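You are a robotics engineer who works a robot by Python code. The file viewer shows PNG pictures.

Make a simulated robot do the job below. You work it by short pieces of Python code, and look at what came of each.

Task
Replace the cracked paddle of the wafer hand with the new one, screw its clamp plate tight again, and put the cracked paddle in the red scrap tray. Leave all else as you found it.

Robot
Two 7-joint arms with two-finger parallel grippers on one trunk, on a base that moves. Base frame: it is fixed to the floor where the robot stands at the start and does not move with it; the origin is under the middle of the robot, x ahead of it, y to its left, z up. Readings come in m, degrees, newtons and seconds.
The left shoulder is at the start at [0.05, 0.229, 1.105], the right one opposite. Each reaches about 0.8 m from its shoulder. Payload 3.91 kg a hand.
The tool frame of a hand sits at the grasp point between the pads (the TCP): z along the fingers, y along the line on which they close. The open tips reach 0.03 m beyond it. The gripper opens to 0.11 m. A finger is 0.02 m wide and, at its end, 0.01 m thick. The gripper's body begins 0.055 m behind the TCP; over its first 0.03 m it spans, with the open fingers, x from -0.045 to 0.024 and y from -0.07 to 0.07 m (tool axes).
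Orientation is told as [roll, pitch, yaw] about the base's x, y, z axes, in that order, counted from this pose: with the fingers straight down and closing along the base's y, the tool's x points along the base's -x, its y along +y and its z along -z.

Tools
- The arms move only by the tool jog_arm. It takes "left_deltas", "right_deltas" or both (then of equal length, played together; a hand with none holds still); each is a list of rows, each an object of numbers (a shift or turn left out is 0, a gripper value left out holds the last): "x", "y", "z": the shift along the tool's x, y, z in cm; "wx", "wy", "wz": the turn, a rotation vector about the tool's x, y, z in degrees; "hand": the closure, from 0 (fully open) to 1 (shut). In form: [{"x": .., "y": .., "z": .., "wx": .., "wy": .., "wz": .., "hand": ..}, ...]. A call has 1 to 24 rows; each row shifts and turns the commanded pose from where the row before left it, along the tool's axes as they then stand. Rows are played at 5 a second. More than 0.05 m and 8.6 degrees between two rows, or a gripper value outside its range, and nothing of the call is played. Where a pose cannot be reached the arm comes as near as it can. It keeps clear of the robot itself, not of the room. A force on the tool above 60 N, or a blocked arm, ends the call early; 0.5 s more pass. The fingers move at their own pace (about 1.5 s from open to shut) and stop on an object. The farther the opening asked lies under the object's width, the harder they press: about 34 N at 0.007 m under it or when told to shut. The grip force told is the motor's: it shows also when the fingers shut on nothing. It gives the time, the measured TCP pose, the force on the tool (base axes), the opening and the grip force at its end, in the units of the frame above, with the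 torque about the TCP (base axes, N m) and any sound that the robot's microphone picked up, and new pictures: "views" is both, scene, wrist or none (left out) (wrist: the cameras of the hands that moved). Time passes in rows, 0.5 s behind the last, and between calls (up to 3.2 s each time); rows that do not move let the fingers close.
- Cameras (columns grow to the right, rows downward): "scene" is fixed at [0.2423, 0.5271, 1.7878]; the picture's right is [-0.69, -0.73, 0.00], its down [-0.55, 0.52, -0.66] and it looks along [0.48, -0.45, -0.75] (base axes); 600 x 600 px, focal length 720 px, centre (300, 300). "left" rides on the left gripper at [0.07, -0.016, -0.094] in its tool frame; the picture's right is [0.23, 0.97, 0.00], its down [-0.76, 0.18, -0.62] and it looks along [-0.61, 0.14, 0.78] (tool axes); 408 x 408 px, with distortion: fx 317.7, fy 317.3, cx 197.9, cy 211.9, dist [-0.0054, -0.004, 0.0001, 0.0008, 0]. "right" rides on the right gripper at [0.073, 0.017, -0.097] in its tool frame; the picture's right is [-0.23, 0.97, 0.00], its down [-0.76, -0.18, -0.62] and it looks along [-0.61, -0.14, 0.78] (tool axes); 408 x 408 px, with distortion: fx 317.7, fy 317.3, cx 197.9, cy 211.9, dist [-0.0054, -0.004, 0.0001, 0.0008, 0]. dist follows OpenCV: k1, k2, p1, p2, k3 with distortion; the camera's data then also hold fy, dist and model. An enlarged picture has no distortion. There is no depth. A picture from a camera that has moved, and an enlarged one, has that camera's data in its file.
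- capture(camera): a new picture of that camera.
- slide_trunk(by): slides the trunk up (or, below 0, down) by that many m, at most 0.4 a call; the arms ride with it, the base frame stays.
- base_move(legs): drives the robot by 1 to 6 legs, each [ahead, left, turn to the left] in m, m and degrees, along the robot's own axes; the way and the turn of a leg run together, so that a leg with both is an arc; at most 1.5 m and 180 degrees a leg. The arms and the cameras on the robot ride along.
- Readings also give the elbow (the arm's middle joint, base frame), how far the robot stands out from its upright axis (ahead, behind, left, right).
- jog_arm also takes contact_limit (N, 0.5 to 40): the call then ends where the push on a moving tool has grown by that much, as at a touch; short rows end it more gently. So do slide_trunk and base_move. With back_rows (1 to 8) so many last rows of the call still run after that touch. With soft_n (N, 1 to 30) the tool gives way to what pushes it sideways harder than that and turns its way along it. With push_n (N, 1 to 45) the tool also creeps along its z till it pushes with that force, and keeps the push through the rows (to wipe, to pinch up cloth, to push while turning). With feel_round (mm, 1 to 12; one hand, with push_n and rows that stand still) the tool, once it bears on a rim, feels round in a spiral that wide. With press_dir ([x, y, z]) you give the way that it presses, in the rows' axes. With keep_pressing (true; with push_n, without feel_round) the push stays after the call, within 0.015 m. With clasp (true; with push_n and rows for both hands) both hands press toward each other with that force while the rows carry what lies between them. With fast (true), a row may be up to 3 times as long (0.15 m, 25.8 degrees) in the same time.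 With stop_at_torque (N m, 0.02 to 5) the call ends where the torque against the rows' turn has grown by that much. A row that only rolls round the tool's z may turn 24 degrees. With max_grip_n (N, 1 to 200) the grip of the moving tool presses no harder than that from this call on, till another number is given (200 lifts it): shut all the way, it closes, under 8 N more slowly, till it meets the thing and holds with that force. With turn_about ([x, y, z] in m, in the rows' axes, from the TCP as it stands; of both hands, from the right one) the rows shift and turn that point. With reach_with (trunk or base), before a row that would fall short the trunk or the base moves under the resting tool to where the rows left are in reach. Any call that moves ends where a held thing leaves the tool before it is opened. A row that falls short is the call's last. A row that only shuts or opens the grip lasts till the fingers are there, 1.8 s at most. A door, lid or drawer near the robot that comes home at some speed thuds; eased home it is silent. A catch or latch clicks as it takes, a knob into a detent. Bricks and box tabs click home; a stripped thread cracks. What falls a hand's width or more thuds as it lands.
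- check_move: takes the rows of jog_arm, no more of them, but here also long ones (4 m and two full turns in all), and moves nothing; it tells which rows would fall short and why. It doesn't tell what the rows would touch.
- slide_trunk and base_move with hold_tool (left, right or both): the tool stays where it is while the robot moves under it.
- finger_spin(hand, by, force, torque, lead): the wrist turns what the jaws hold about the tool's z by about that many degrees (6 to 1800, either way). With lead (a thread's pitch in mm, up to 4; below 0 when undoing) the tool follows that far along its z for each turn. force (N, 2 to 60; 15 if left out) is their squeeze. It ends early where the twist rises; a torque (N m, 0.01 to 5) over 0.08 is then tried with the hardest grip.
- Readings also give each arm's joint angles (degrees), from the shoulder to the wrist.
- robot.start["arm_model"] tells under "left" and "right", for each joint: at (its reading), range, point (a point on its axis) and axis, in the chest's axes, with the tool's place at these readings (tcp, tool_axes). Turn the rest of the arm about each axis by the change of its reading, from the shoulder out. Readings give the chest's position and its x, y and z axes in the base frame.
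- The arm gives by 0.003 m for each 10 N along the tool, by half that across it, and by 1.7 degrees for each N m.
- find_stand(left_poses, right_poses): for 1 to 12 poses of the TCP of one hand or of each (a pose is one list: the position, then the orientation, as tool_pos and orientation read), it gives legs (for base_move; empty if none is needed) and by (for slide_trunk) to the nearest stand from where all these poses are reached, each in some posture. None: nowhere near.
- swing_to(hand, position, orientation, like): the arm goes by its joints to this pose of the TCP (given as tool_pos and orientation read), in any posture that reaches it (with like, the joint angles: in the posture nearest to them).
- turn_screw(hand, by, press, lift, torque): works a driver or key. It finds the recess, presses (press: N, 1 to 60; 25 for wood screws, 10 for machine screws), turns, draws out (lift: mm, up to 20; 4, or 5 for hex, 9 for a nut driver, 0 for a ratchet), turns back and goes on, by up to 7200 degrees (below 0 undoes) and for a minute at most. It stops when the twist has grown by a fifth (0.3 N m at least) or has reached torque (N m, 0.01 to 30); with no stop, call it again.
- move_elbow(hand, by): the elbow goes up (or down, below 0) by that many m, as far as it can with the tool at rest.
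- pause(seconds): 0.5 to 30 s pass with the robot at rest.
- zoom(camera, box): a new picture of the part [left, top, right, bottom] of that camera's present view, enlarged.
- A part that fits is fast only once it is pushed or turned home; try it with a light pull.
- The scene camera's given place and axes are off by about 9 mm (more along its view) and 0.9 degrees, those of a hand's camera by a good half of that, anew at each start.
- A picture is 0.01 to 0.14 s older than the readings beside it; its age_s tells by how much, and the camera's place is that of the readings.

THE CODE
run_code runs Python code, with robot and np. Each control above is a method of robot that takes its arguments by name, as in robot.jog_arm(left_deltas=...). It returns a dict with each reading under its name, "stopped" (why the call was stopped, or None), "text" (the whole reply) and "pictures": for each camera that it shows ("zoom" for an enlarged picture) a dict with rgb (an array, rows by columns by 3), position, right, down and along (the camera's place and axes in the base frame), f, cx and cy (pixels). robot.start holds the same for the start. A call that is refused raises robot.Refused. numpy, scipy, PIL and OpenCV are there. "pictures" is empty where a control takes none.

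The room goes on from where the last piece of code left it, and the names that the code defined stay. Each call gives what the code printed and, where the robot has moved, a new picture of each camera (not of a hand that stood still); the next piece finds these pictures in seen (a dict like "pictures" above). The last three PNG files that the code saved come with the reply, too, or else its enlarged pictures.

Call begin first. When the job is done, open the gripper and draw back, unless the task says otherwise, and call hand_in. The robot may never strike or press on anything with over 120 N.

Request:
begin()

```text
The code runs in /workdir/runs/start0.
time_s: 0.0
left_tool_pos: [0.3034, 0.2829, 1.0562]
left_orientation: [0.0, 0.0, 0.0]
left_ft_force: [-1.1, 0.9, 0.2]
left_moment: [0.01, -0.06, 0.01]
left_width: 0.11
left_grasp_force: 0.0
left_joint angles: [-9.5, 118.3, 30.3, 129.7, -56.6, 85.9, -131.6]
left_elbow: [0.0919, 0.4968, 1.2561]
right_tool_pos: [0.3533, -0.0142, 1.0845]
right_orientation: [0.0, 0.0, 0.0]
right_ft_force: [0.0, 0.6, 0.4]
right_moment: [0.04, 0.0, 0.03]
right_width: 0.11
right_grasp_force: 0.1
right_joint angles: [106.3, 17.5, -75.8, 103.9, -69.7, 104.1, -89.0]
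right_elbow: [0.3379, -0.3029, 1.1946]
trunk travel left (down, up): [-0.325, 0.178]
robot x, y, heading: [0.0012, -0.0003, 0.2]
stands out: [0.408, 0.295, 0.57, 0.362]
chest position: [-0.0005, 0.0004, 1.1045]
chest axes: [[1.0, 0.0, 0.0], [0.0, 1.0, 0.0], [0.0, 0.0, 1.0]]
at 0 s; pictures: scene, right, left
```

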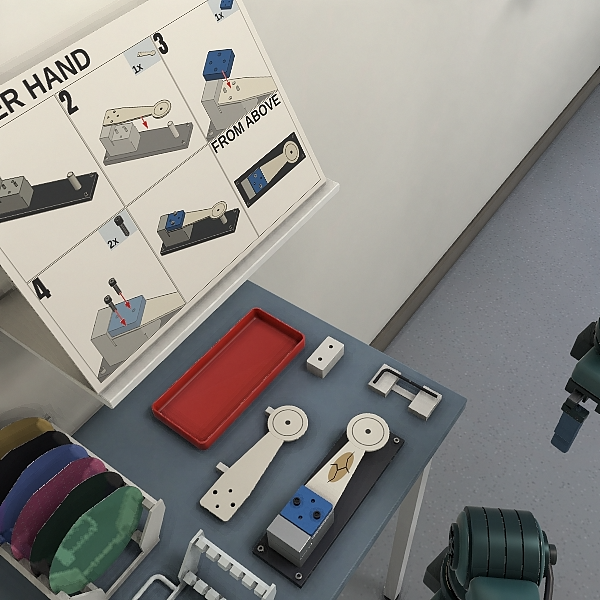

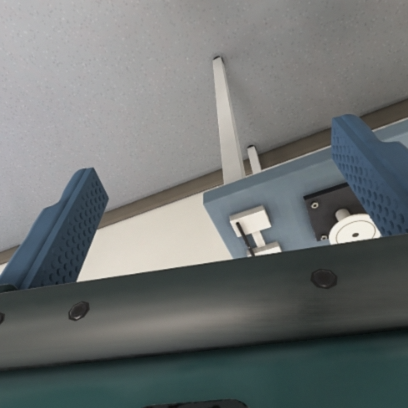

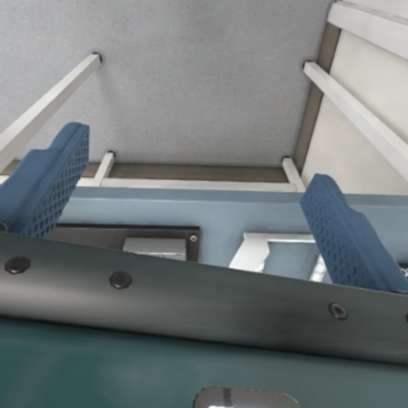

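```python
import numpy as np
from PIL import Image
print(robot.start.keys())
for k,v in robot.start.items():
    if k not in('pictures','text'): print(k,v)
def save(p,name):
    Image.fromarray(p['rgb']).save(name)
r=robot.zoom(camera='scene',box=[0,0,340,340]);save(r['pictures']['zoom'],'a.png')
print(r['text'])
r=robot.zoom(camera='scene',box=[190,380,420,610-10]);save(r['pictures']['zoom'],'b.png')
r=robot.zoom(camera='scene',box=[290,310,460,480]);save(r['pictures']['zoom'],'c.png')
print(r['pictures']['zoom']['rgb'].shape)
```

```text
dict_keys(['stopped', 'text', 'time_s', 'left_tool_pos', 'left_orientation', 'left_ft_force', 'left_moment', 'left_width', 'left_grasp_force', 'left_joint angles', 'left_elbow', 'right_tool_pos', 'right_orientation', 'right_ft_force', 'right_moment', 'right_width', 'right_grasp_force', 'right_joint angles', 'right_elbow', 'trunk travel left (down, up)', 'robot x, y, heading', 'stands out', 'chest position', 'chest axes', 'pictures', 'arm_model'])
stopped None
time_s 0.0
left_tool_pos [0.3034, 0.2829, 1.0562]
left_orientation [0.0, 0.0, 0.0]
left_ft_force [-1.1, 0.9, 0.2]
left_moment [0.01, -0.06, 0.01]
left_width 0.11
left_grasp_force 0.0
left_joint angles [-9.5, 118.3, 30.3, 129.7, -56.6, 85.9, -131.6]
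left_elbow [0.0919, 0.4968, 1.2561]
right_tool_pos [0.3533, -0.0142, 1.0845]
right_orientation [0.0, 0.0, 0.0]
right_ft_force [0.0, 0.6, 0.4]
right_moment [0.04, 0.0, 0.03]
right_width 0.11
right_grasp_force 0.1
right_joint angles [106.3, 17.5, -75.8, 103.9, -69.7, 104.1, -89.0]
right_elbow [0.3379, -0.3029, 1.1946]
trunk travel left (down, up) [-0.325, 0.178]
robot x, y, heading [0.0012, -0.0003, 0.2]
stands out [0.408, 0.295, 0.57, 0.362]
chest position [-0.0005, 0.0004, 1.1045]
chest axes [[1.0, 0.0, 0.0], [0.0, 1.0, 0.0], [0.0, 0.0, 1.0]]
arm_model {'left': {'at': [-9.49, 118.26, 30.27, 129.67, -56.64, 85.94, -131.64], 'range': [[-66.0, 170.0], [-23.0, 147.0], [-147.0, 147.0], [2.0, 144.0], [-164.0, 164.0], [-115.0, 115.0], [-172.0, 172.0]], 'point': [[0.05, 0.1646, 0.0], [0.05, 0.229, 0.0], [0.0573, 0.3109, 0.0434], [0.0927, 0.4973, 0.1507], [0.1693, 0.4362, 0.1549], [0.3044, 0.284, 0.1405], [0.3044, 0.284, 0.0855]], 'axis': [[0.0, -1.0, 0.0], [0.9863, 0.0, -0.1648], [-0.078, -0.8808, -0.467], [0.3718, 0.4089, -0.8334], [-0.6623, 0.7459, 0.0706], [0.7478, 0.6639, -0.0004], [0.0001, 0.0005, 1.0]], 'slides': [False, False, False, False, False, False, False], 'tcp': [0.3044, 0.2839, -0.0495], 'tool_axes': [[-1.0, 0.0007, 0.0001], [0.0007, 1.0, -0.0005], [-0.0001, -0.0005, -1.0]]}, 'right': {'at': [106.29, 17.51, -75.76, 103.92, -69.73, 104.09, -89.05], 'range': [[-66.0, 170.0], [-23.0, 147.0], [-147.0, 147.0], [2.0, 144.0], [-164.0, 164.0], [-115.0, 115.0], [-172.0, 172.0]], 'point': [[0.05, -0.1646, 0.0], [0.05, -0.229, 0.0], [0.1351, -0.257, 0.0249], [0.338, -0.3038, 0.0893], [0.3553, -0.2121, 0.1194], [0.3522, -0.0143, 0.1693], [0.3522, -0.0143, 0.1143]], 'axis': [[0.0, -1.0, 0.0], [0.2805, 0.0, -0.9599], [0.9154, -0.3009, 0.2675], [-0.3429, -0.2345, 0.9096], [-0.0154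, 0.9696, 0.2442], [-0.9999, -0.0158, -0.0002], [0.0002, 0.0008, -1.0]], 'slides': [False, False, False, False, False, False, False], 'tcp': [0.3522, -0.0142, -0.0207], 'tool_axes': [[-1.0, 0.0008, -0.0002], [0.0008, 1.0, 0.0008], [0.0002, 0.0008, -1.0]]}}
1.76 times; it has an f, cx and cy of its own
(600, 600, 3)
at 0 s; pictures: a.png, b.png, c.png
```

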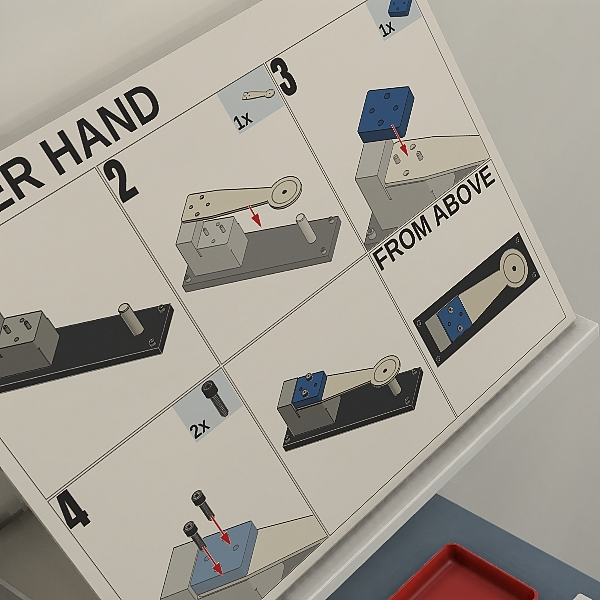

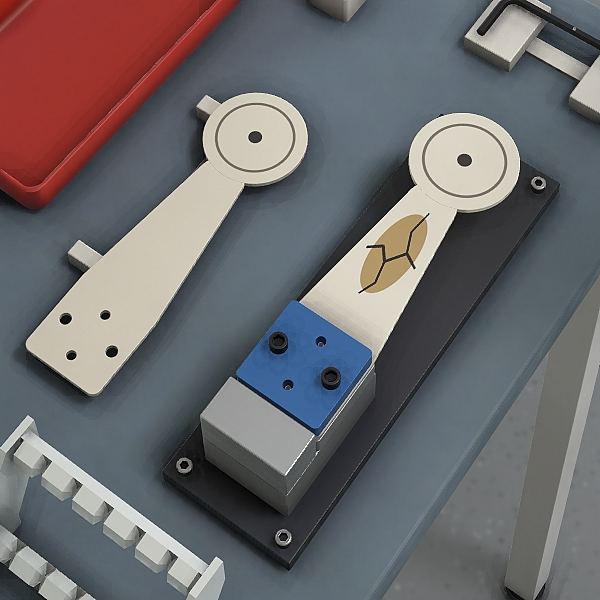

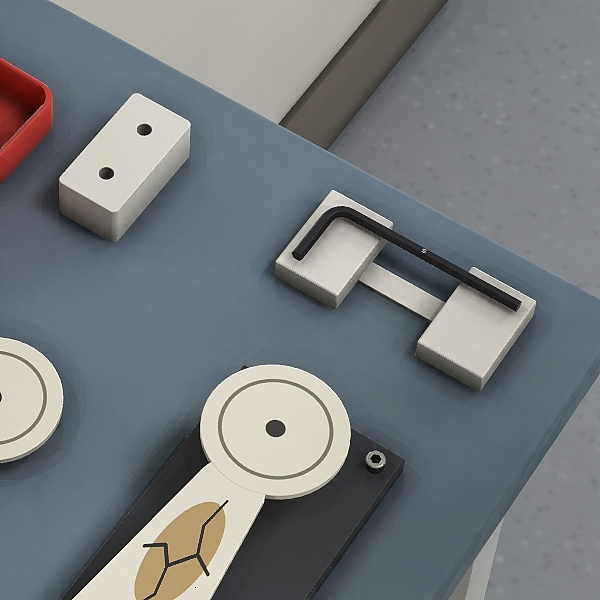

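```python
r=robot.zoom(camera='scene',box=[255,475,355,575]);save(r['pictures']['zoom'],'a.png')
r=robot.zoom(camera='scene',box=[180,30,290,140]);save(r['pictures']['zoom'],'b.png')
r=robot.zoom(camera='scene',box=[0,90,200,290]);save(r['pictures']['zoom'],'c.png')
for k,p in robot.start['pictures'].items():
    print(k,{a:b for a,b in p.items() if a!='rgb'})
```

```text
scene {'position': array([0.2423, 0.5271, 1.7878]), 'right': array([-0.6861, -0.7275,  0.    ]), 'down': array([-0.5464,  0.5153, -0.6603]), 'along': array([ 0.4803, -0.453 , -0.751 ]), 'f': 719.9, 'cx': 300.0, 'cy': 300.0, 'age_s': 0.089}
right {'position': array([0.2808, 0.0017, 1.1818]), 'right': array([ 2.291e-01,  9.735e-01, -7.000e-04]), 'down': array([ 0.761 , -0.1787,  0.6236]), 'along': array([ 0.607 , -0.1434, -0.7817]), 'f': 317.7, 'cx': 197.9, 'cy': 211.9, 'fy': 317.3, 'dist': array([-0.0054, -0.004 ,  0.0001,  0.0008,  0.    ]), 'model': 'radial', 'age_s': 0.095}
left {'position': array([0.235 , 0.2673, 1.1498]), 'right': array([-0.2265,  0.974 , -0.0011]), 'down': array([0.7622, 0.1781, 0.6223]), 'along': array([ 0.6064,  0.1401, -0.7827]), 'f': 317.7, 'cx': 197.9, 'cy': 211.9, 'fy': 317.3, 'dist': array([-0.0054, -0.004 ,  0.0001,  0.0008,  0.    ]), 'model': 'radial', 'age_s': 0.108}
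at 0 s; pictures: a.png, b.png, c.png
```

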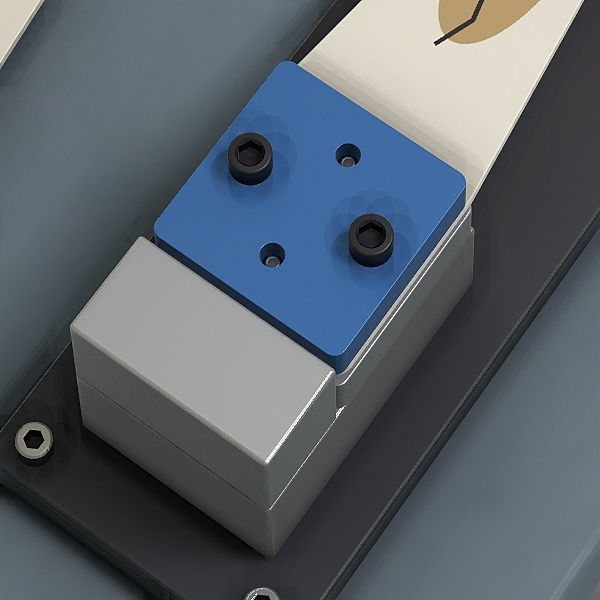

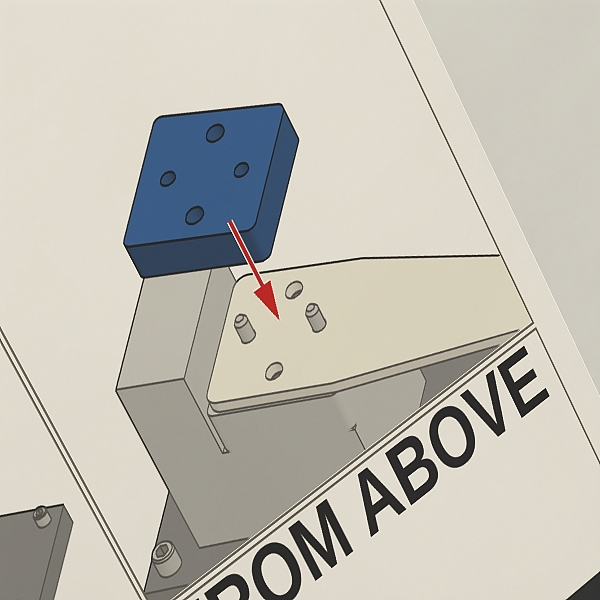

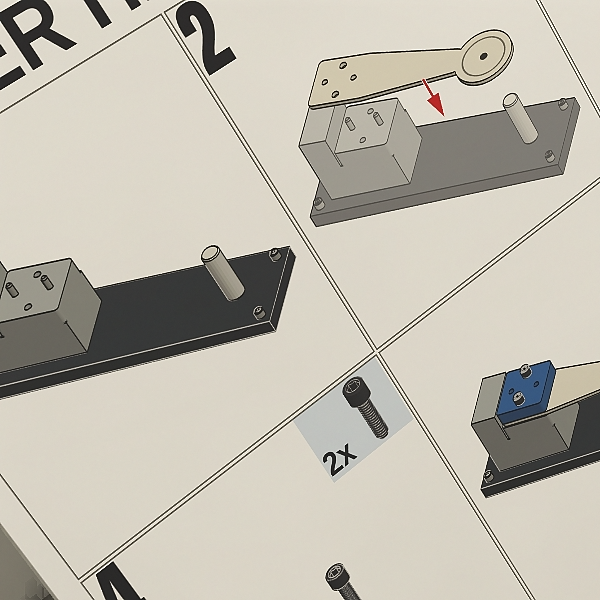

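```python
import cv2
from scipy.spatial.transform import Rotation as Rot
def ray(p,u,v):
    if p.get('dist') is not None and 'dist' in p:
        K=np.array([[p['f'],0,p['cx']],[0,p.get('fy',p['f']),p['cy']],[0,0,1.]])
        x,y=cv2.undistortPoints(np.array([[[u,v]]],float),K,np.array(p['dist'],float))[0,0]
    else:
        x=(u-p['cx'])/p['f'];y=(v-p['cy'])/p.get('fy',p['f'])
    d=x*np.array(p['right'])+y*np.array(p['down'])+np.array(p['along'])
    return np.array(p['position'],float),d/np.linalg.norm(d)
def onz(p,u,v,z):
    o,d=ray(p,u,v);return o+d*(z-o[2])/d[2]
def tri(obs):
    A=np.zeros((3,3));b=np.zeros(3);rs=[]
    for p,u,v in obs:
        o,d=ray(p,u,v);M=np.eye(3)-np.outer(d,d);A+=M;b+=M@o;rs.append((o,M))
    X=np.linalg.solve(A,b)
    return X,[round(float(np.linalg.norm(M@(X-o)))*1000,2) for o,M in rs]
def proj(p,X):
    d=np.array(X)-np.array(p['position'])
    x,y,z=d@np.array(p['right']),d@np.array(p['down']),d@np.array(p['along'])
    x/=z;y/=z
    if 'dist' in p and p['dist'] is not None:
        k1,k2,p1,p2,k3=p['dist'];r2=x*x+y*y;k=1+k1*r2+k2*r2*r2
        x,y=x*k+2*p1*x*y+p2*(r2+2*x*x),y*k+p1*(r2+2*y*y)+2*p2*x*y
    return np.array([p['cx']+p['f']*x,p['cy']+p.get('fy',p['f'])*y])
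np.set_printoptions(precision=4,suppress=True,linewidth=150)
S=robot.start['pictures']
print(tri([(S['scene'],367.5,431),(S['right'],355,234)]))
print(tri([(S['scene'],396,440.5),(S['right'],314.5,205)]))
print(tri([(S['scene'],467,401),(S['right'],203,193)]))
print(tri([(S['scene'],298,577),(S['left'],193,238)]))
r=robot.zoom(camera='right',box=[190,140,390,340]);save(r['pictures']['zoom'],'a.png')
print({a:b for a,b in r['pictures']['zoom'].items() if a!='rgb'})
r=robot.zoom(camera='scene',box=[0,400,200,600]);save(r['pictures']['zoom'],'b.png')
print({a:b for a,b in r['pictures']['zoom'].items() if a!='rgb'})
```

```text
(array([0.5491, 0.1107, 0.9314]), [4.99, 4.99])
(array([0.5232, 0.0771, 0.9012]), [3.92, 3.92])
(array([ 0.4927, -0.0466,  0.8919]), [11.32, 11.32])
(array([0.4788, 0.3099, 0.8929]), [9.06, 9.06])
{'position': array([0.2808, 0.0017, 1.1818]), 'right': array([ 0.2291,  0.9735, -0.0007]), 'down': array([ 0.761 , -0.1787,  0.6236]), 'along': array([ 0.607 , -0.1434, -0.7817]), 'f': 645.5, 'cx': 16.3, 'cy': 146.4, 'age_s': 0.095}
{'position': array([0.2423, 0.5271, 1.7878]), 'right': array([-0.6861, -0.7275,  0.    ]), 'down': array([-0.5464,  0.5153, -0.6603]), 'along': array([ 0.4803, -0.453 , -0.751 ]), 'f': 2159.7, 'cx': 900.0, 'cy': -300.0, 'age_s': 0.089}
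at 0 s; pictures: a.png, b.png
```

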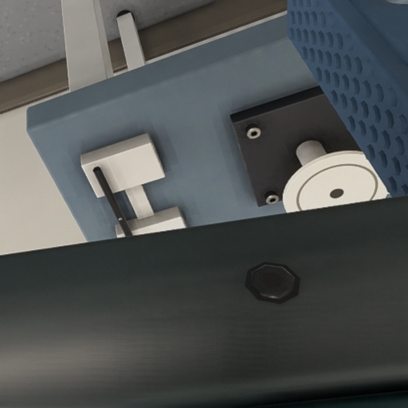

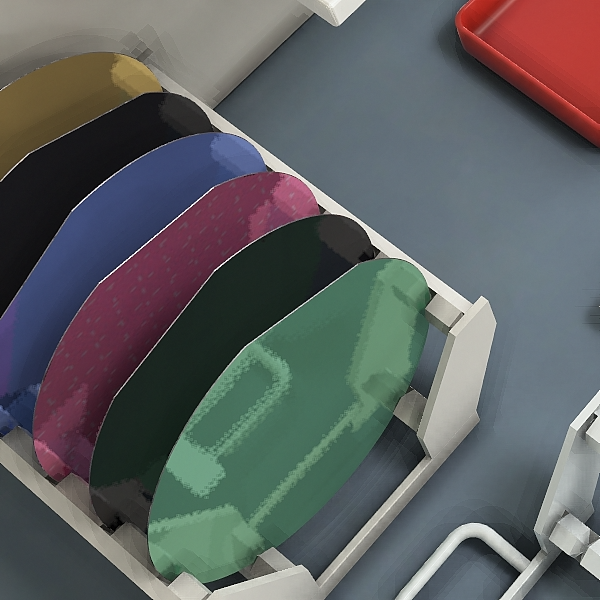

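```python
sc=S['scene']
for n,(u,v,z) in dict(tablecorner=(467,401,.89),tableedge=(345,590,.89),tablefar=(247,281,.89),
 screwA=(296.6,501.5,.95),screwB=(316.8,514.3,.95),olddisc=(367.5,431,.935),newdisc=(287.5,422.5,.905),newholes=(224,498,.905),
 keybend=(383,369.5,.905),keyend=(436.5,397,.905),keyshort=(374.5,383,.905),hold1=(330.8,346.5,.915),hold2=(320,359,.915),
 tray1=(256,308,.91),tray2=(306,338,.91),tray3=(203,447,.91),tray4=(151,408,.91),rack=(200,531,.95),rack2=(273,587,.95),cass=(162,501,.95),
 chartledge1=(340,185,1.0),chartledge2=(110,405,1.0)).items():
    print(n,onz(sc,u,v,z))
help(robot.jog_arm)
```

```text
tablecorner [ 0.5025 -0.0576  0.89  ]
tableedge [0.4341 0.2703 0.89  ]
tablefar [0.9096 0.0216 0.89  ]
screwA [0.5383 0.2537 0.95  ]
screwB [0.509  0.2472 0.95  ]
olddisc [0.5522 0.1087 0.935 ]
newdisc [0.6505 0.1665 0.905 ]
newholes [0.6233 0.3052 0.905 ]
keybend [ 0.6199 -0.0007  0.905 ]
keyend [ 0.533 -0.021  0.905]
keyshort [0.6119 0.0267 0.905 ]
hold1 [0.6994 0.0313 0.915 ]
hold2 [0.6938 0.0599 0.915 ]
tray1 [0.8398 0.0608 0.91  ]
tray2 [0.7402 0.0447 0.91  ]
tray3 [0.6993 0.2796 0.91  ]
tray4 [0.8003 0.2946 0.91  ]
rack [0.5906 0.3647 0.95  ]
rack2 [0.4804 0.3451 0.95  ]
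cass [0.6537 0.3751 0.95  ]
chartledge1 [ 0.8885 -0.1755  1.    ]
chartledge2 [0.7831 0.3543 1.    ]
Help on function call in module __main__:

call(**given)
at 0 s; pictures: none, as the robot has not moved
```

```python
TH=np.radians(11.5)
RT=Rot.from_euler('z',TH).as_matrix()
def toT(X): return RT.T@np.array(X)
def toW(X): return RT@np.array(X)
L=S['left'];Rr=S['right']
for n,(p,u,v) in dict(legFR_l=(L,97,57),legFL=(L,308,66),legBR=(L,110,155),legBL=(L,288,160),wall1=(L,326,25),wall2=(L,295,165),post=(L,332,12),legFR_r=(Rr,218,60),legBR_r=(Rr,252,148)).items():
    X=onz(p,u,v,0);print(n,X,toT(X))
r=robot.zoom(camera='left',box=[204,0,408,204]);save(r['pictures']['zoom'],'a.png')
r=robot.zoom(camera='scene',box=[370,355,450,435]);save(r['pictures']['zoom'],'b.png')
r=robot.zoom(camera='scene',box=[100,480,220,600]);save(r['pictures']['zoom'],'c.png')
```

```text
legFR_l [ 0.558  -0.0052  0.    ] [ 0.5458 -0.1163  0.    ]
legFL [0.4249 0.6929 0.    ] [0.5545 0.5942 0.    ]
legBR [0.9195 0.0593 0.    ] [ 0.9129 -0.1252  0.    ]
legBL [0.7775 0.7704 0.    ] [0.9155 0.5999 0.    ]
wall1 [0.2993 0.6953 0.    ] [0.4319 0.6217 0.    ]
wall2 [0.7928 0.8079 0.    ] [0.9379 0.6336 0.    ]
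post [0.2628 0.6969 0.    ] [0.3964 0.6306 0.    ]
legFR_r [0.5614 0.0058 0.    ] [ 0.5513 -0.1062  0.    ]
legBR_r [ 0.9225  0.0777 -0.    ] [ 0.9195 -0.1078 -0.    ]
at 0 s; pictures: a.png, b.png, c.png
```

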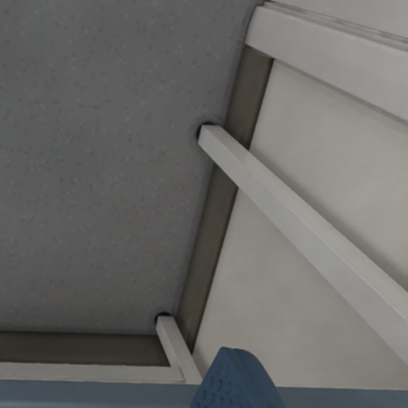

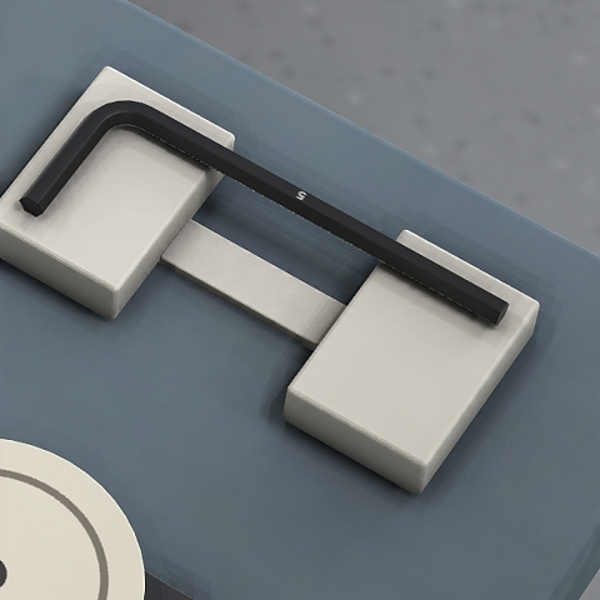

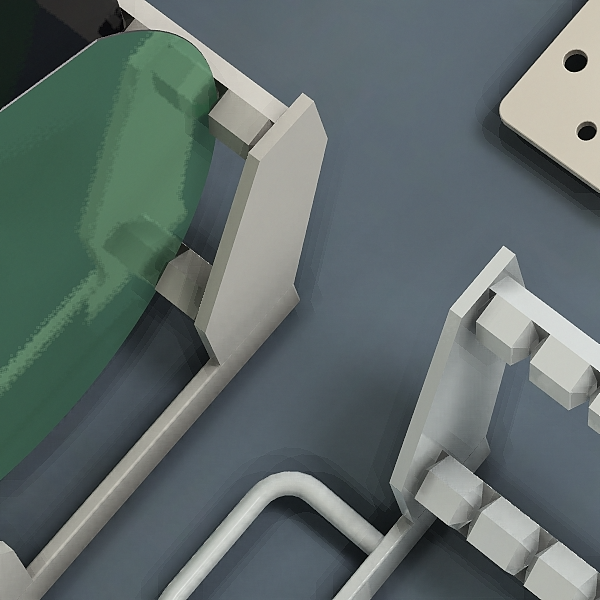

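```python
R0=np.diag([-1.,1,-1])
def o2R(o): return Rot.from_euler('xyz',o,degrees=True).as_matrix()@R0
def R2o(R): return Rot.from_matrix(R@R0.T).as_euler('xyz',degrees=True)
last=dict(robot.start)
def upd(r):
    global last
    last={**last,**{k:v for k,v in r.items() if k not in('pictures',)}}
    return r
def pose(h): return np.array(last[h+'_tool_pos'],float),o2R(last[h+'_orientation'])
CMD={h:pose(h) for h in('left','right')}
def resync(h): CMD[h]=pose(h)
def RTool(yaw=0,pitch=0,roll=0): return RT@o2R([roll,pitch,yaw])
def mkrows(p0,Ra,p1,Rb,step=0.03,astep=7.0,nmin=1):
    rv=Rot.from_matrix(Ra.T@Rb).as_rotvec()
    n=max(nmin,int(np.ceil(np.linalg.norm(p1-p0)/step-1e-9)),int(np.ceil(np.degrees(np.linalg.norm(rv))/astep-1e-9)))
    rows=[];R=Ra.copy();dR=Rot.from_rotvec(rv/n).as_matrix();w=np.degrees(rv/n)
    for i in range(n):
        d=R.T@((p1-p0)/n)*100
        rows.append(dict(x=float(d[0]),y=float(d[1]),z=float(d[2]),wx=float(w[0]),wy=float(w[1]),wz=float(w[2])))
        R=R@dR
    return rows
def st(h):
    p,R=pose(h);pc,Rc=CMD[h]
    print(h,'T',toT(p),'ori',np.round(R2o(RT.T@R),1),'err mm',np.round(toT(p-pc)*1000,1),'deg',np.round(np.degrees(Rot.from_matrix(Rc.T@R).as_rotvec()),1),'F',np.round(toT(last[h+'_ft_force']),1),'M',np.round(toT(last[h+'_moment']),2),'w',last[h+'_width'],'g',last[h+'_grasp_force'],'q',last[h+'_joint angles'],'elb',np.round(toT(last[h+'_elbow']),2))
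def go(h,pT=None,R=None,step=0.03,astep=7.0,hand=None,quiet=False,nmin=1,check=True,**kw):
    p0,Ra=CMD[h];p1=p0.copy() if pT is None else toW(pT);Rb=Ra if R is None else R
    rows=mkrows(p0,Ra,p1,Rb,step,astep,nmin)
    if hand is not None:
        for r_ in rows:r_['hand']=hand
    for i in range(0,len(rows),24):
        r=upd(robot.jog_arm(**{h+'_deltas':rows[i:i+24]},**kw))
        if r['stopped']:
            print('STOPPED',r['stopped']);resync(h);st(h);return r
    CMD[h]=(p1,Rb)
    if np.linalg.norm(pose(h)[0]-p1)>0.005: print('FELL SHORT?',r['text'][:600])
    if not quiet: st(h)
    return r
def cT(h): return toT(CMD[h][0])
def rel(h,d,**kw): return go(h,cT(h)+np.array(d,float),**kw)
def chk(h,pT,R=None):
    p0,Ra=CMD[h];Rb=Ra if R is None else R
    rows=mkrows(p0,Ra,toW(pT),Rb,0.1,20)
    r=robot.check_move(**{h+'_deltas':rows});print(r['text']);return r
def grip(h,w,**kw):
    r=upd(robot.jog_arm(**{h+'_deltas':[{'hand':float(np.clip(1-w/0.11,0,1))}]},**kw));st(h);return r
r=rel('left',[0,0,0.07]);print(r['text'])
r=rel('right',[0,0,0.04])
r=upd(robot.base_move(legs=[[0.185,0.015,0],[0,0,11.5]]));print(r['text'])
```

```text
left T [0.3547 0.2177 1.1254] ori [ -0.1   0.  -11.6] err mm [ 1.   1.  -0.8] deg [0.1 0.  0.1] F [ 0.6 -1.5  0.3] M [-0.01 -0.03  0.03] w 0.11 g 0.2 q [-5.3, 122.6, 35.6, 121.1, -47.6, 94.4, -135.2] elb [0.18 0.46 1.28]
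time_s: 1.1
left_tool_pos: [0.3042, 0.2841, 1.1254]
left_orientation: [-0.1, 0.0, -0.1]
left_ft_force: [0.9, -1.3, 0.3]
left_moment: [0.0, -0.03, 0.03]
left_width: 0.11
left_grasp_force: 0.2
left_joint angles: [-5.3, 122.6, 35.6, 121.1, -47.6, 94.4, -135.2]
left_elbow: [0.0819, 0.4832, 1.281]
right_tool_pos: [0.3533, -0.0141, 1.0844]
right_orientation: [0.0, 0.0, 0.0]
right_ft_force: [0.7, -0.3, -0.1]
right_moment: [0.01, -0.02, 0.02]
right_width: 0.11
right_grasp_force: 0.1
right_joint angles: [106.3, 17.5, -75.8, 103.9, -69.7, 104.1, -89.1]
right_elbow: [0.3379, -0.3029, 1.1946]
left joints allow a turn about the tool's z of: [40.0, -320.0]
trunk travel left (down, up): [-0.325, 0.178]
robot x, y, heading: [0.0012, -0.0003, 0.2]
stands out: [0.408, 0.295, 0.558, 0.362]
chest position: [-0.0004, 0.0005, 1.1045]
chest axes: [[1.0, 0.0, -0.0001], [0.0, 1.0, -0.0001], [0.0001, 0.0001, 1.0]]
right T [ 0.3422 -0.0848  1.1248] ori [  0.    0.  -11.5] err mm [-1.2 -0.5  0.3] deg [0. 0. 0.] F [0.1 0.2 0.2] M [0.03 0.05 0.  ] w 0.11 g 0.0 q [115.4, 17.5, -78.9, 99.2, -62.4, 103.3, -92.6] elb [ 0.25 -0.36  1.23]
time_s: 4.4
left_tool_pos: [0.4275, 0.3517, 1.1256]
left_orientation: [0.0, -0.1, 11.3]
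left_ft_force: [-0.3, 0.4, 0.3]
left_moment: [-0.03, -0.03, 0.0]
left_width: 0.11
left_grasp_force: 0.1
left_joint angles: [-5.2, 122.7, 35.7, 120.9, -47.4, 94.5, -135.2]
left_elbow: [0.1718, 0.5043, 1.2768]
right_tool_pos: [0.5326, 0.0702, 1.1248]
right_orientation: [0.0, 0.0, 11.2]
right_ft_force: [-1.6, 0.5, -0.4]
right_moment: [0.02, -0.06, -0.02]
right_width: 0.11
right_grasp_force: 0.1
right_joint angles: [115.3, 17.5, -78.9, 99.2, -62.4, 103.3, -92.5]
right_elbow: [0.5596, -0.2187, 1.2363]
trunk travel left (down, up): [-0.324, 0.179]
robot x, y, heading: [0.1834, 0.0163, 11.2]
stands out: [0.4, 0.295, 0.558, 0.361]
chest position: [0.1847, 0.0151, 1.1027]
chest axes: [[0.9805, 0.1963, -0.0001], [-0.1963, 0.9805, 0.0001], [0.0001, 0.0, 1.0]]
at 4 s; pictures: scene, right, left
```

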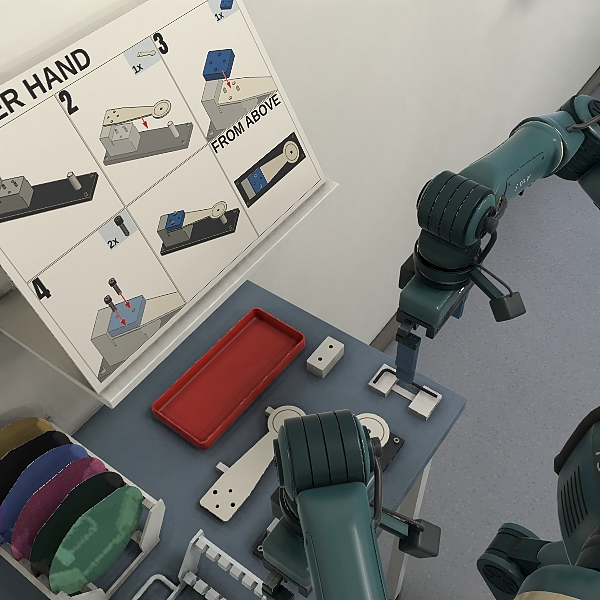

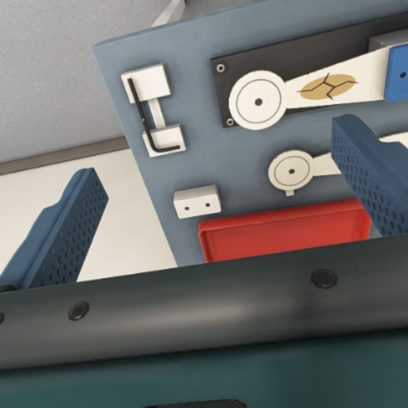

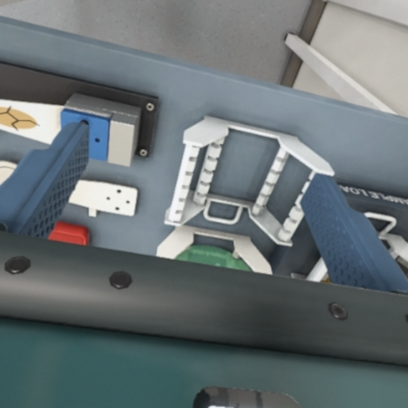

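```python
import time
for h in('left','right'):
    p,R=pose(h);CMD[h]=(p,o2R([0,0,11.3]))
A=dict(seen)
rr=A['right'];ll=A['left']
for n,obs in dict(olddisc=[(sc,367.5,431),(rr,259,102),(S['right'],355,234)],newdisc=[(sc,287.5,422.5),(rr,291,173)],h1=[(sc,330.8,346.5),(rr,186.5,208.5)],h2=[(sc,320,359),(rr,207,205.5)],
  bs=[(sc,396,440.5),(rr,221,68)],bs2=[(sc,298.3,576.5),(ll,150,107)],bs3=[(sc,260.6,548.5),(ll,143,153)],nh=[(sc,217,507.5),(ll,117,209)]).items():
    X,e=tri(obs);print(n,toT(X),e)
r=robot.zoom(camera='right',box=[100,30,300,230]);save(r['pictures']['zoom'],'a.png')
r=robot.zoom(camera='left',box=[40,85,180,225]);save(r['pictures']['zoom'],'b.png')
```

```text
olddisc [0.5653 0.0028 0.9335] [7.02, 11.4, 8.83]
newdisc [0.6686 0.0375 0.9156] [1.95, 1.95]
h1 [ 0.6765 -0.0862  0.9432] [4.44, 4.44]
h2 [ 0.68   -0.0627  0.938 ] [2.9, 2.9]
bs [ 0.5325 -0.018   0.9294] [7.46, 7.46]
bs2 [0.5146 0.2267 0.9833] [1.12, 1.12]
bs3 [0.573  0.221  0.9559] [5.42, 5.42]
nh [0.6585 0.2016 0.9355] [1.74, 1.74]
at 4 s; pictures: a.png, b.png
```

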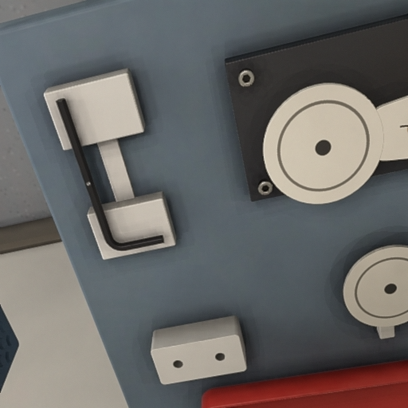

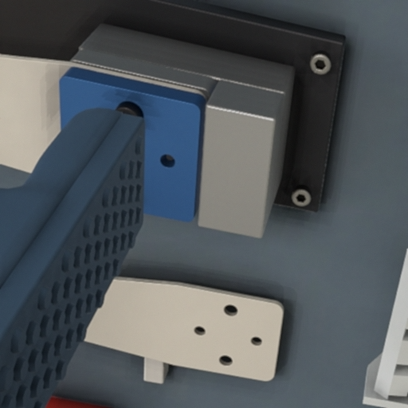

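```python
FM=1270.;CM=(800.,850.)
def mosaic(h,n=4,rowsn=3):
    W=np.zeros((1200,1650,3),np.uint8);s=408//n
    for j in range(rowsn):
        for i in range(n):
            b=[max(0,min(408-s-6,i*s-3)),max(0,j*s-3-4*j)];b=[b[0],b[1],b[0]+s+6,b[1]+s+6]
            p=robot.zoom(camera=h,box=b)['pictures']['zoom']
            k=FM/p['f'];M=np.array([[k,0,CM[0]-k*p['cx']+0.5*(k-1)],[0,k,CM[1]-k*p['cy']+0.5*(k-1)]])
            im=cv2.warpAffine(p['rgb'],M,(1650,1200),flags=cv2.INTER_CUBIC,borderMode=cv2.BORDER_REPLICATE)
            m=cv2.warpAffine(np.full(p['rgb'].shape[:2],255,np.uint8),M,(1650,1200))>250
            W[m]=im[m]
    return W,p
VIEWS=[]
def view(h):
    W,p=mosaic(h)
    v=dict(h=h,img=W,cmd=(CMD[h][0].copy(),CMD[h][1].copy()),read=pose(h),cam={k:p[k] for k in('position','right','down','along')})
    VIEWS.append(v);return v
t=time.time()
v=view('right');print(time.time()-t)
Image.fromarray(v['img']).save('a.png')
```

```text
20.216617584228516
at 4 s; pictures: a.png
```

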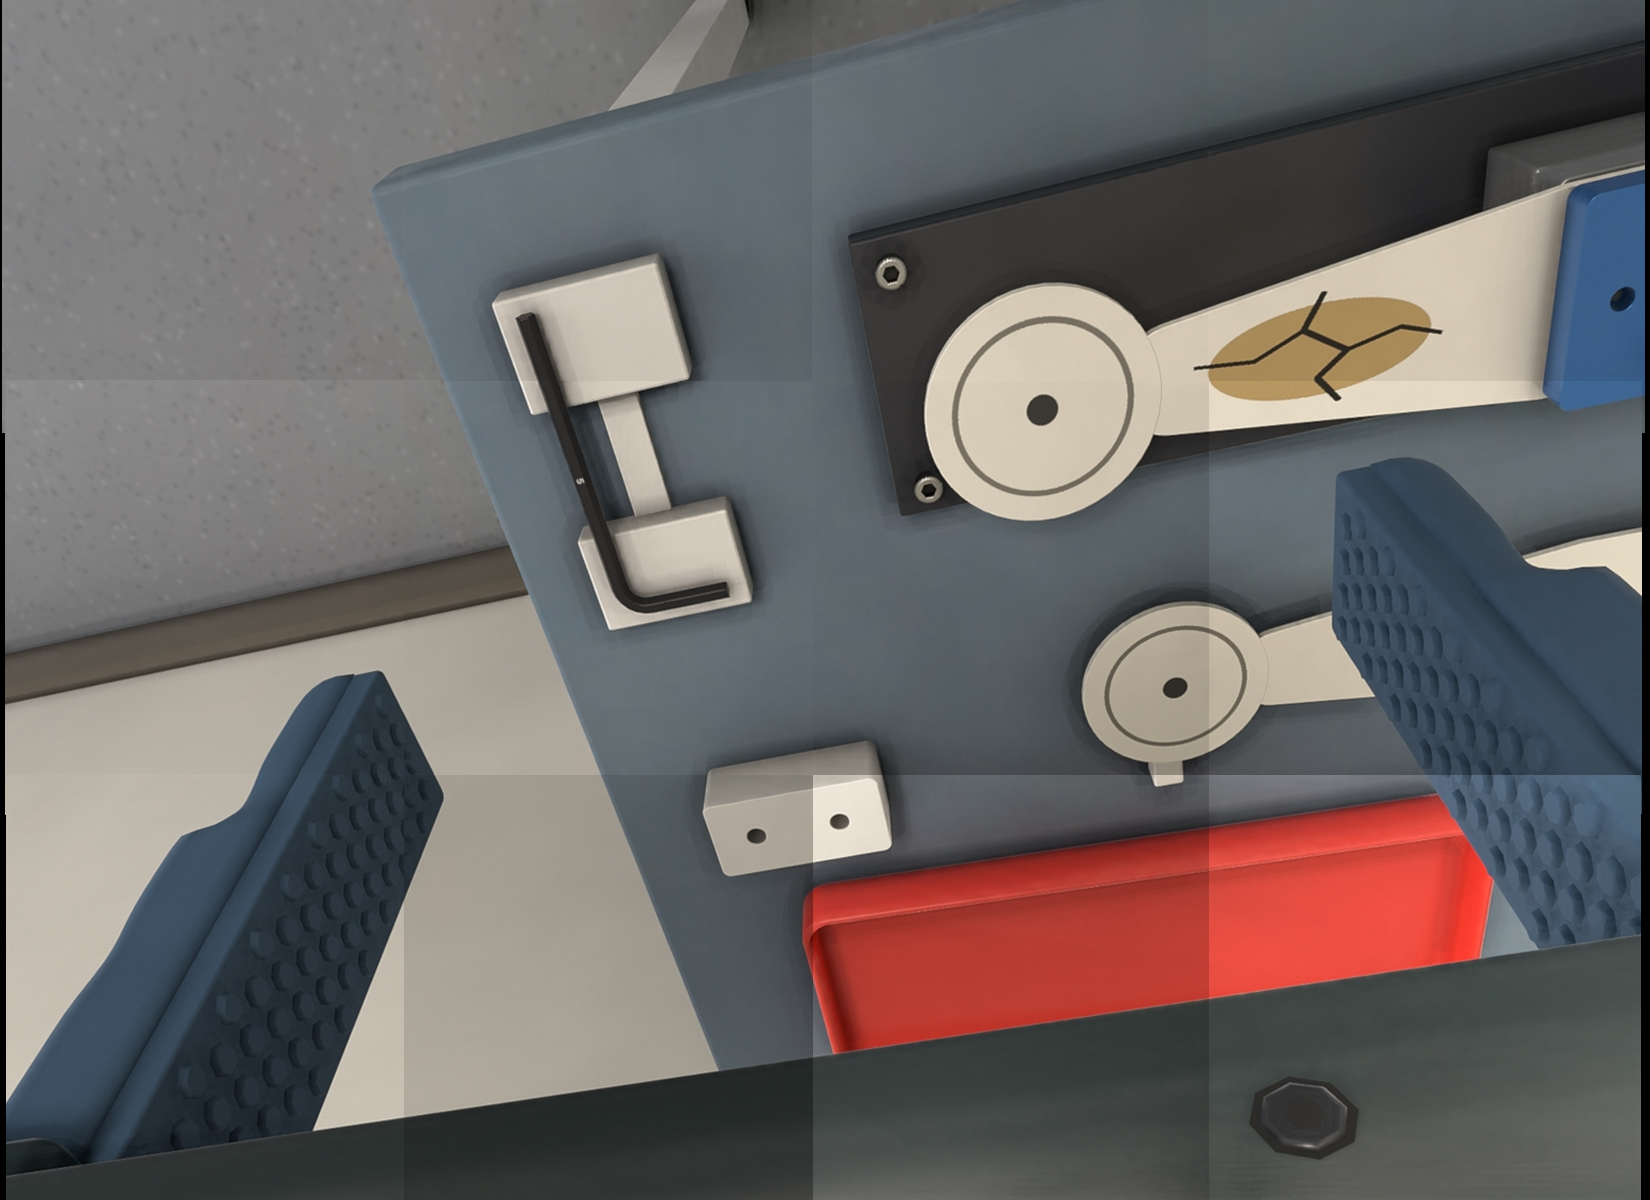

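```python
def thumb(vs,name,k=0.45):
    ims=[cv2.resize(v['img'],None,fx=k,fy=k,interpolation=cv2.INTER_AREA) for v in vs]
    while len(ims)%2: ims.append(ims[0]*0)
    Image.fromarray(np.vstack([np.hstack(ims[i:i+2]) for i in range(0,len(ims),2)])).save(name)
LOG={'left':[],'right':[]}
def logp(h): LOG[h].append((CMD[h][0].copy(),CMD[h][1].copy(),*pose(h)))
for p,R in [((0.58,-0.03,1.05),RTool(0)),((0.59,-0.03,1.06),RTool(50)),((0.60,0.0,1.06),RTool(100))]:
    go('right',p,R);logp('right');view('right')
thumb(VIEWS[1:],'a.png')
```

```text
right T [ 0.5816 -0.0315  1.049 ] ori [ 0.   0.  -0.3] err mm [ 1.6 -1.5 -1. ] deg [0.  0.  0.3] F [-0.7 -0.2  0. ] M [ 0.01 -0.    0.  ] w 0.11 g 0.0 q [109.9, 16.9, -88.3, 97.3, -70.1, 94.8, -98.5] elb [ 0.51 -0.32  1.21]
right T [ 0.5885 -0.0296  1.0609] ori [ 0.2  0.1 50.3] err mm [-1.5  0.4  0.9] deg [-0.2  0.1 -0.3] F [ 0.1 -0.4  0.4] M [ 0.01  0.02 -0.02] w 0.11 g 0.1 q [106.7, 16.0, -83.1, 94.2, -72.6, 99.9, -149.7] elb [ 0.53 -0.32  1.19]
FELL SHORT? time_s: 8.9
left_tool_pos: [0.4275, 0.3521, 1.1256]
left_orientation: [-0.1, -0.1, 11.3]
left_ft_force: [-0.3, 0.6, 0.6]
left_moment: [0.01, 0.02, 0.02]
left_width: 0.11
left_grasp_force: 0.0
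left_joint angles: [-5.2, 122.6, 35.7, 120.9, -47.4, 94.5, -135.2]
left_elbow: [0.1727, 0.5038, 1.2801]
right_tool_pos: [0.5855, 0.1029, 1.06]
right_orientation: [-0.2, -0.1, 87.2]
right_ft_force: [-0.4, 0.2, 0.2]
right_moment: [0.0, 0.01, 0.01]
right_width: 0.11
right_grasp_force: 0.1
right_joint angles: [91.2, 8.6, -64.3, 91.5, -88.3, 115.7, -172.3]
right_elbow: [0.5883, -0.1675, 1.1179]
right hand out 
right T [ 0.5943 -0.0159  1.06  ] ori [-0.2 -0.1 75.7] err mm [ -5.7 -15.9   0. ] deg [ 0.2 -0.1 24.3] F [-0.4  0.3  0.2] M [0.   0.01 0.01] w 0.11 g 0.1 q [91.2, 8.6, -64.3, 91.5, -88.3, 115.7, -172.3] elb [ 0.54 -0.28  1.12]
at 9 s; pictures: scene, right, a.png
```

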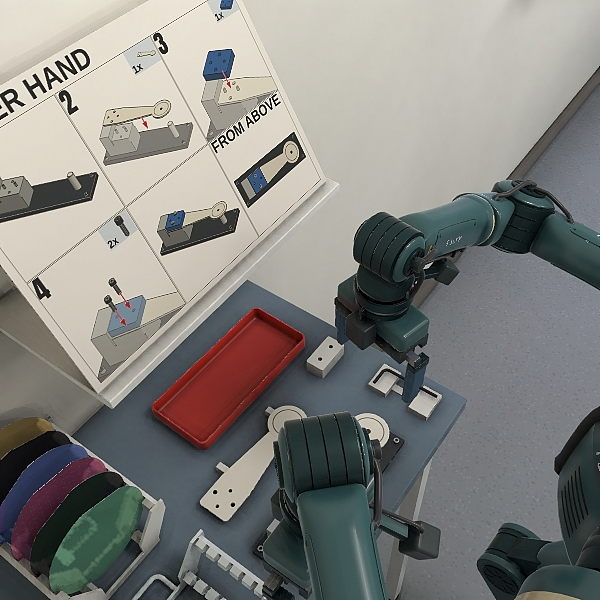

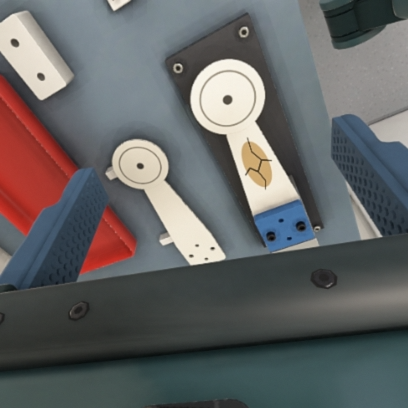

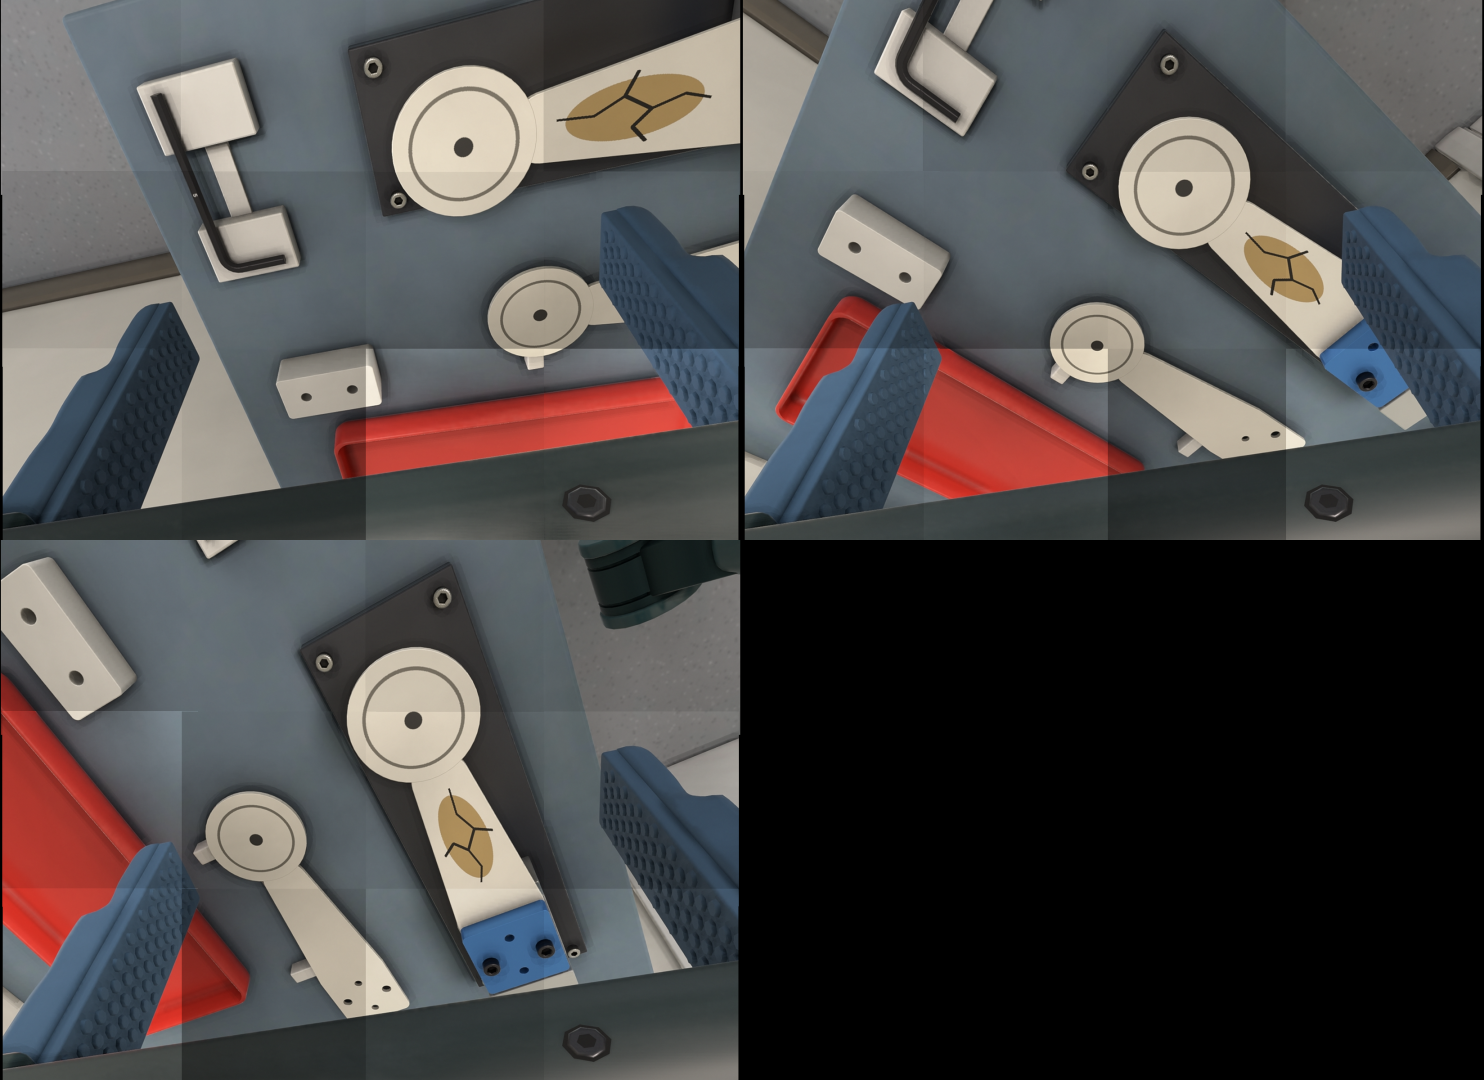

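```python
print(last['text'])
VIEWS[-1]['cmd']=VIEWS[-1]['read'];VIEWS[-1]['noisy']=True;LOG['right'].pop()
resync('right')
go('right',(0.60,-0.03,1.07),RTool(30))
for i in range(5):
    rel('right',[0,0,0.01],quiet=True);rel('right',[0,0,-0.01])
```

```text
time_s: 8.9
left_tool_pos: [0.4275, 0.3521, 1.1256]
left_orientation: [-0.1, -0.1, 11.3]
left_ft_force: [-0.3, 0.6, 0.6]
left_moment: [0.01, 0.02, 0.02]
left_width: 0.11
left_grasp_force: 0.0
left_joint angles: [-5.2, 122.6, 35.7, 120.9, -47.4, 94.5, -135.2]
left_elbow: [0.1727, 0.5038, 1.2801]
right_tool_pos: [0.5855, 0.1029, 1.06]
right_orientation: [-0.2, -0.1, 87.2]
right_ft_force: [-0.4, 0.2, 0.2]
right_moment: [0.0, 0.01, 0.01]
right_width: 0.11
right_grasp_force: 0.1
right_joint angles: [91.2, 8.6, -64.3, 91.5, -88.3, 115.7, -172.3]
right_elbow: [0.5883, -0.1675, 1.1179]
right hand out of reach, approached as far as the arm can: row 5 (row 5: joint 6, 7 at its end (1 is at the shoulder); short by 0.004 m and 6.0 degrees)
right joints allow a turn about the tool's z of: [360.0, 0.0]
trunk travel left (down, up): [-0.324, 0.179]
robot x, y, heading: [0.1834, 0.0163, 11.2]
stands out: [0.48, 0.295, 0.558, 0.32]
chest position: [0.1848, 0.0154, 1.103]
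chest axes: [[0.9805, 0.1967, -0.0004], [-0.1967, 0.9805, -0.0002], [0.0003, 0.0003, 1.0]]
right T [ 0.5992 -0.0287  1.0705] ori [ 0.   0.  29.6] err mm [-0.8  1.3  0.5] deg [0.  0.  0.4] F [-0.   0.4 -0.3] M [ 0.02  0.01 -0.02] w 0.11 g 0.1 q [107.7, 14.9, -83.1, 90.9, -72.4, 100.8, -131.1] elb [ 0.52 -0.31  1.2 ]
right T [ 0.5986 -0.0291  1.0704] ori [ 0.1  0.2 29.8] err mm [-1.4  0.9  0.4] deg [-0.1  0.2  0.2] F [-0.  -0.2  0.1] M [0.03 0.03 0.01] w 0.11 g 0.1 q [107.5, 14.9, -82.9, 90.8, -72.5, 100.9, -131.4] elb [ 0.53 -0.31  1.2 ]
right T [ 0.5997 -0.0304  1.069 ] ori [ 0.1  0.2 29.8] err mm [-0.3 -0.4 -1. ] deg [-0.1  0.2  0.2] F [0.1 0.1 0.9] M [-0.02  0.01  0.02] w 0.11 g 0.1 q [107.4, 14.9, -82.8, 90.8, -72.6, 101.0, -131.3] elb [ 0.52 -0.31  1.2 ]
right T [ 0.5997 -0.0292  1.0693] ori [ 0.1  0.2 29.8] err mm [-0.3  0.8 -0.7] deg [-0.1  0.2  0.2] F [ 0.2  0.5 -0.2] M [ 0.04 -0.01  0.  ] w 0.11 g 0.1 q [107.3, 14.9, -82.7, 90.9, -72.7, 101.1, -131.3] elb [ 0.52 -0.31  1.19]
right T [ 0.5998 -0.0288  1.0708] ori [ 0.   0.1 29.8] err mm [-0.2  1.2  0.8] deg [-0.   0.1  0.2] F [0.3 0.5 0.4] M [-0.04 -0.    0.01] w 0.11 g 0.1 q [108.3, 14.9, -83.6, 90.7, -71.9, 100.5, -131.6] elb [ 0.52 -0.31  1.2 ]
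right T [ 0.601  -0.0293  1.0713] ori [ 0.   0.1 29.8] err mm [1.  0.7 1.3] deg [-0.   0.1  0.2] F [0.2 0.2 0.9] M [ 0.    0.02 -0.01] w 0.11 g 0.1 q [108.2, 14.8, -83.4, 90.7, -72.0, 100.6, -131.5] elb [ 0.52 -0.31  1.2 ]
at 16 s; pictures: scene, right
```

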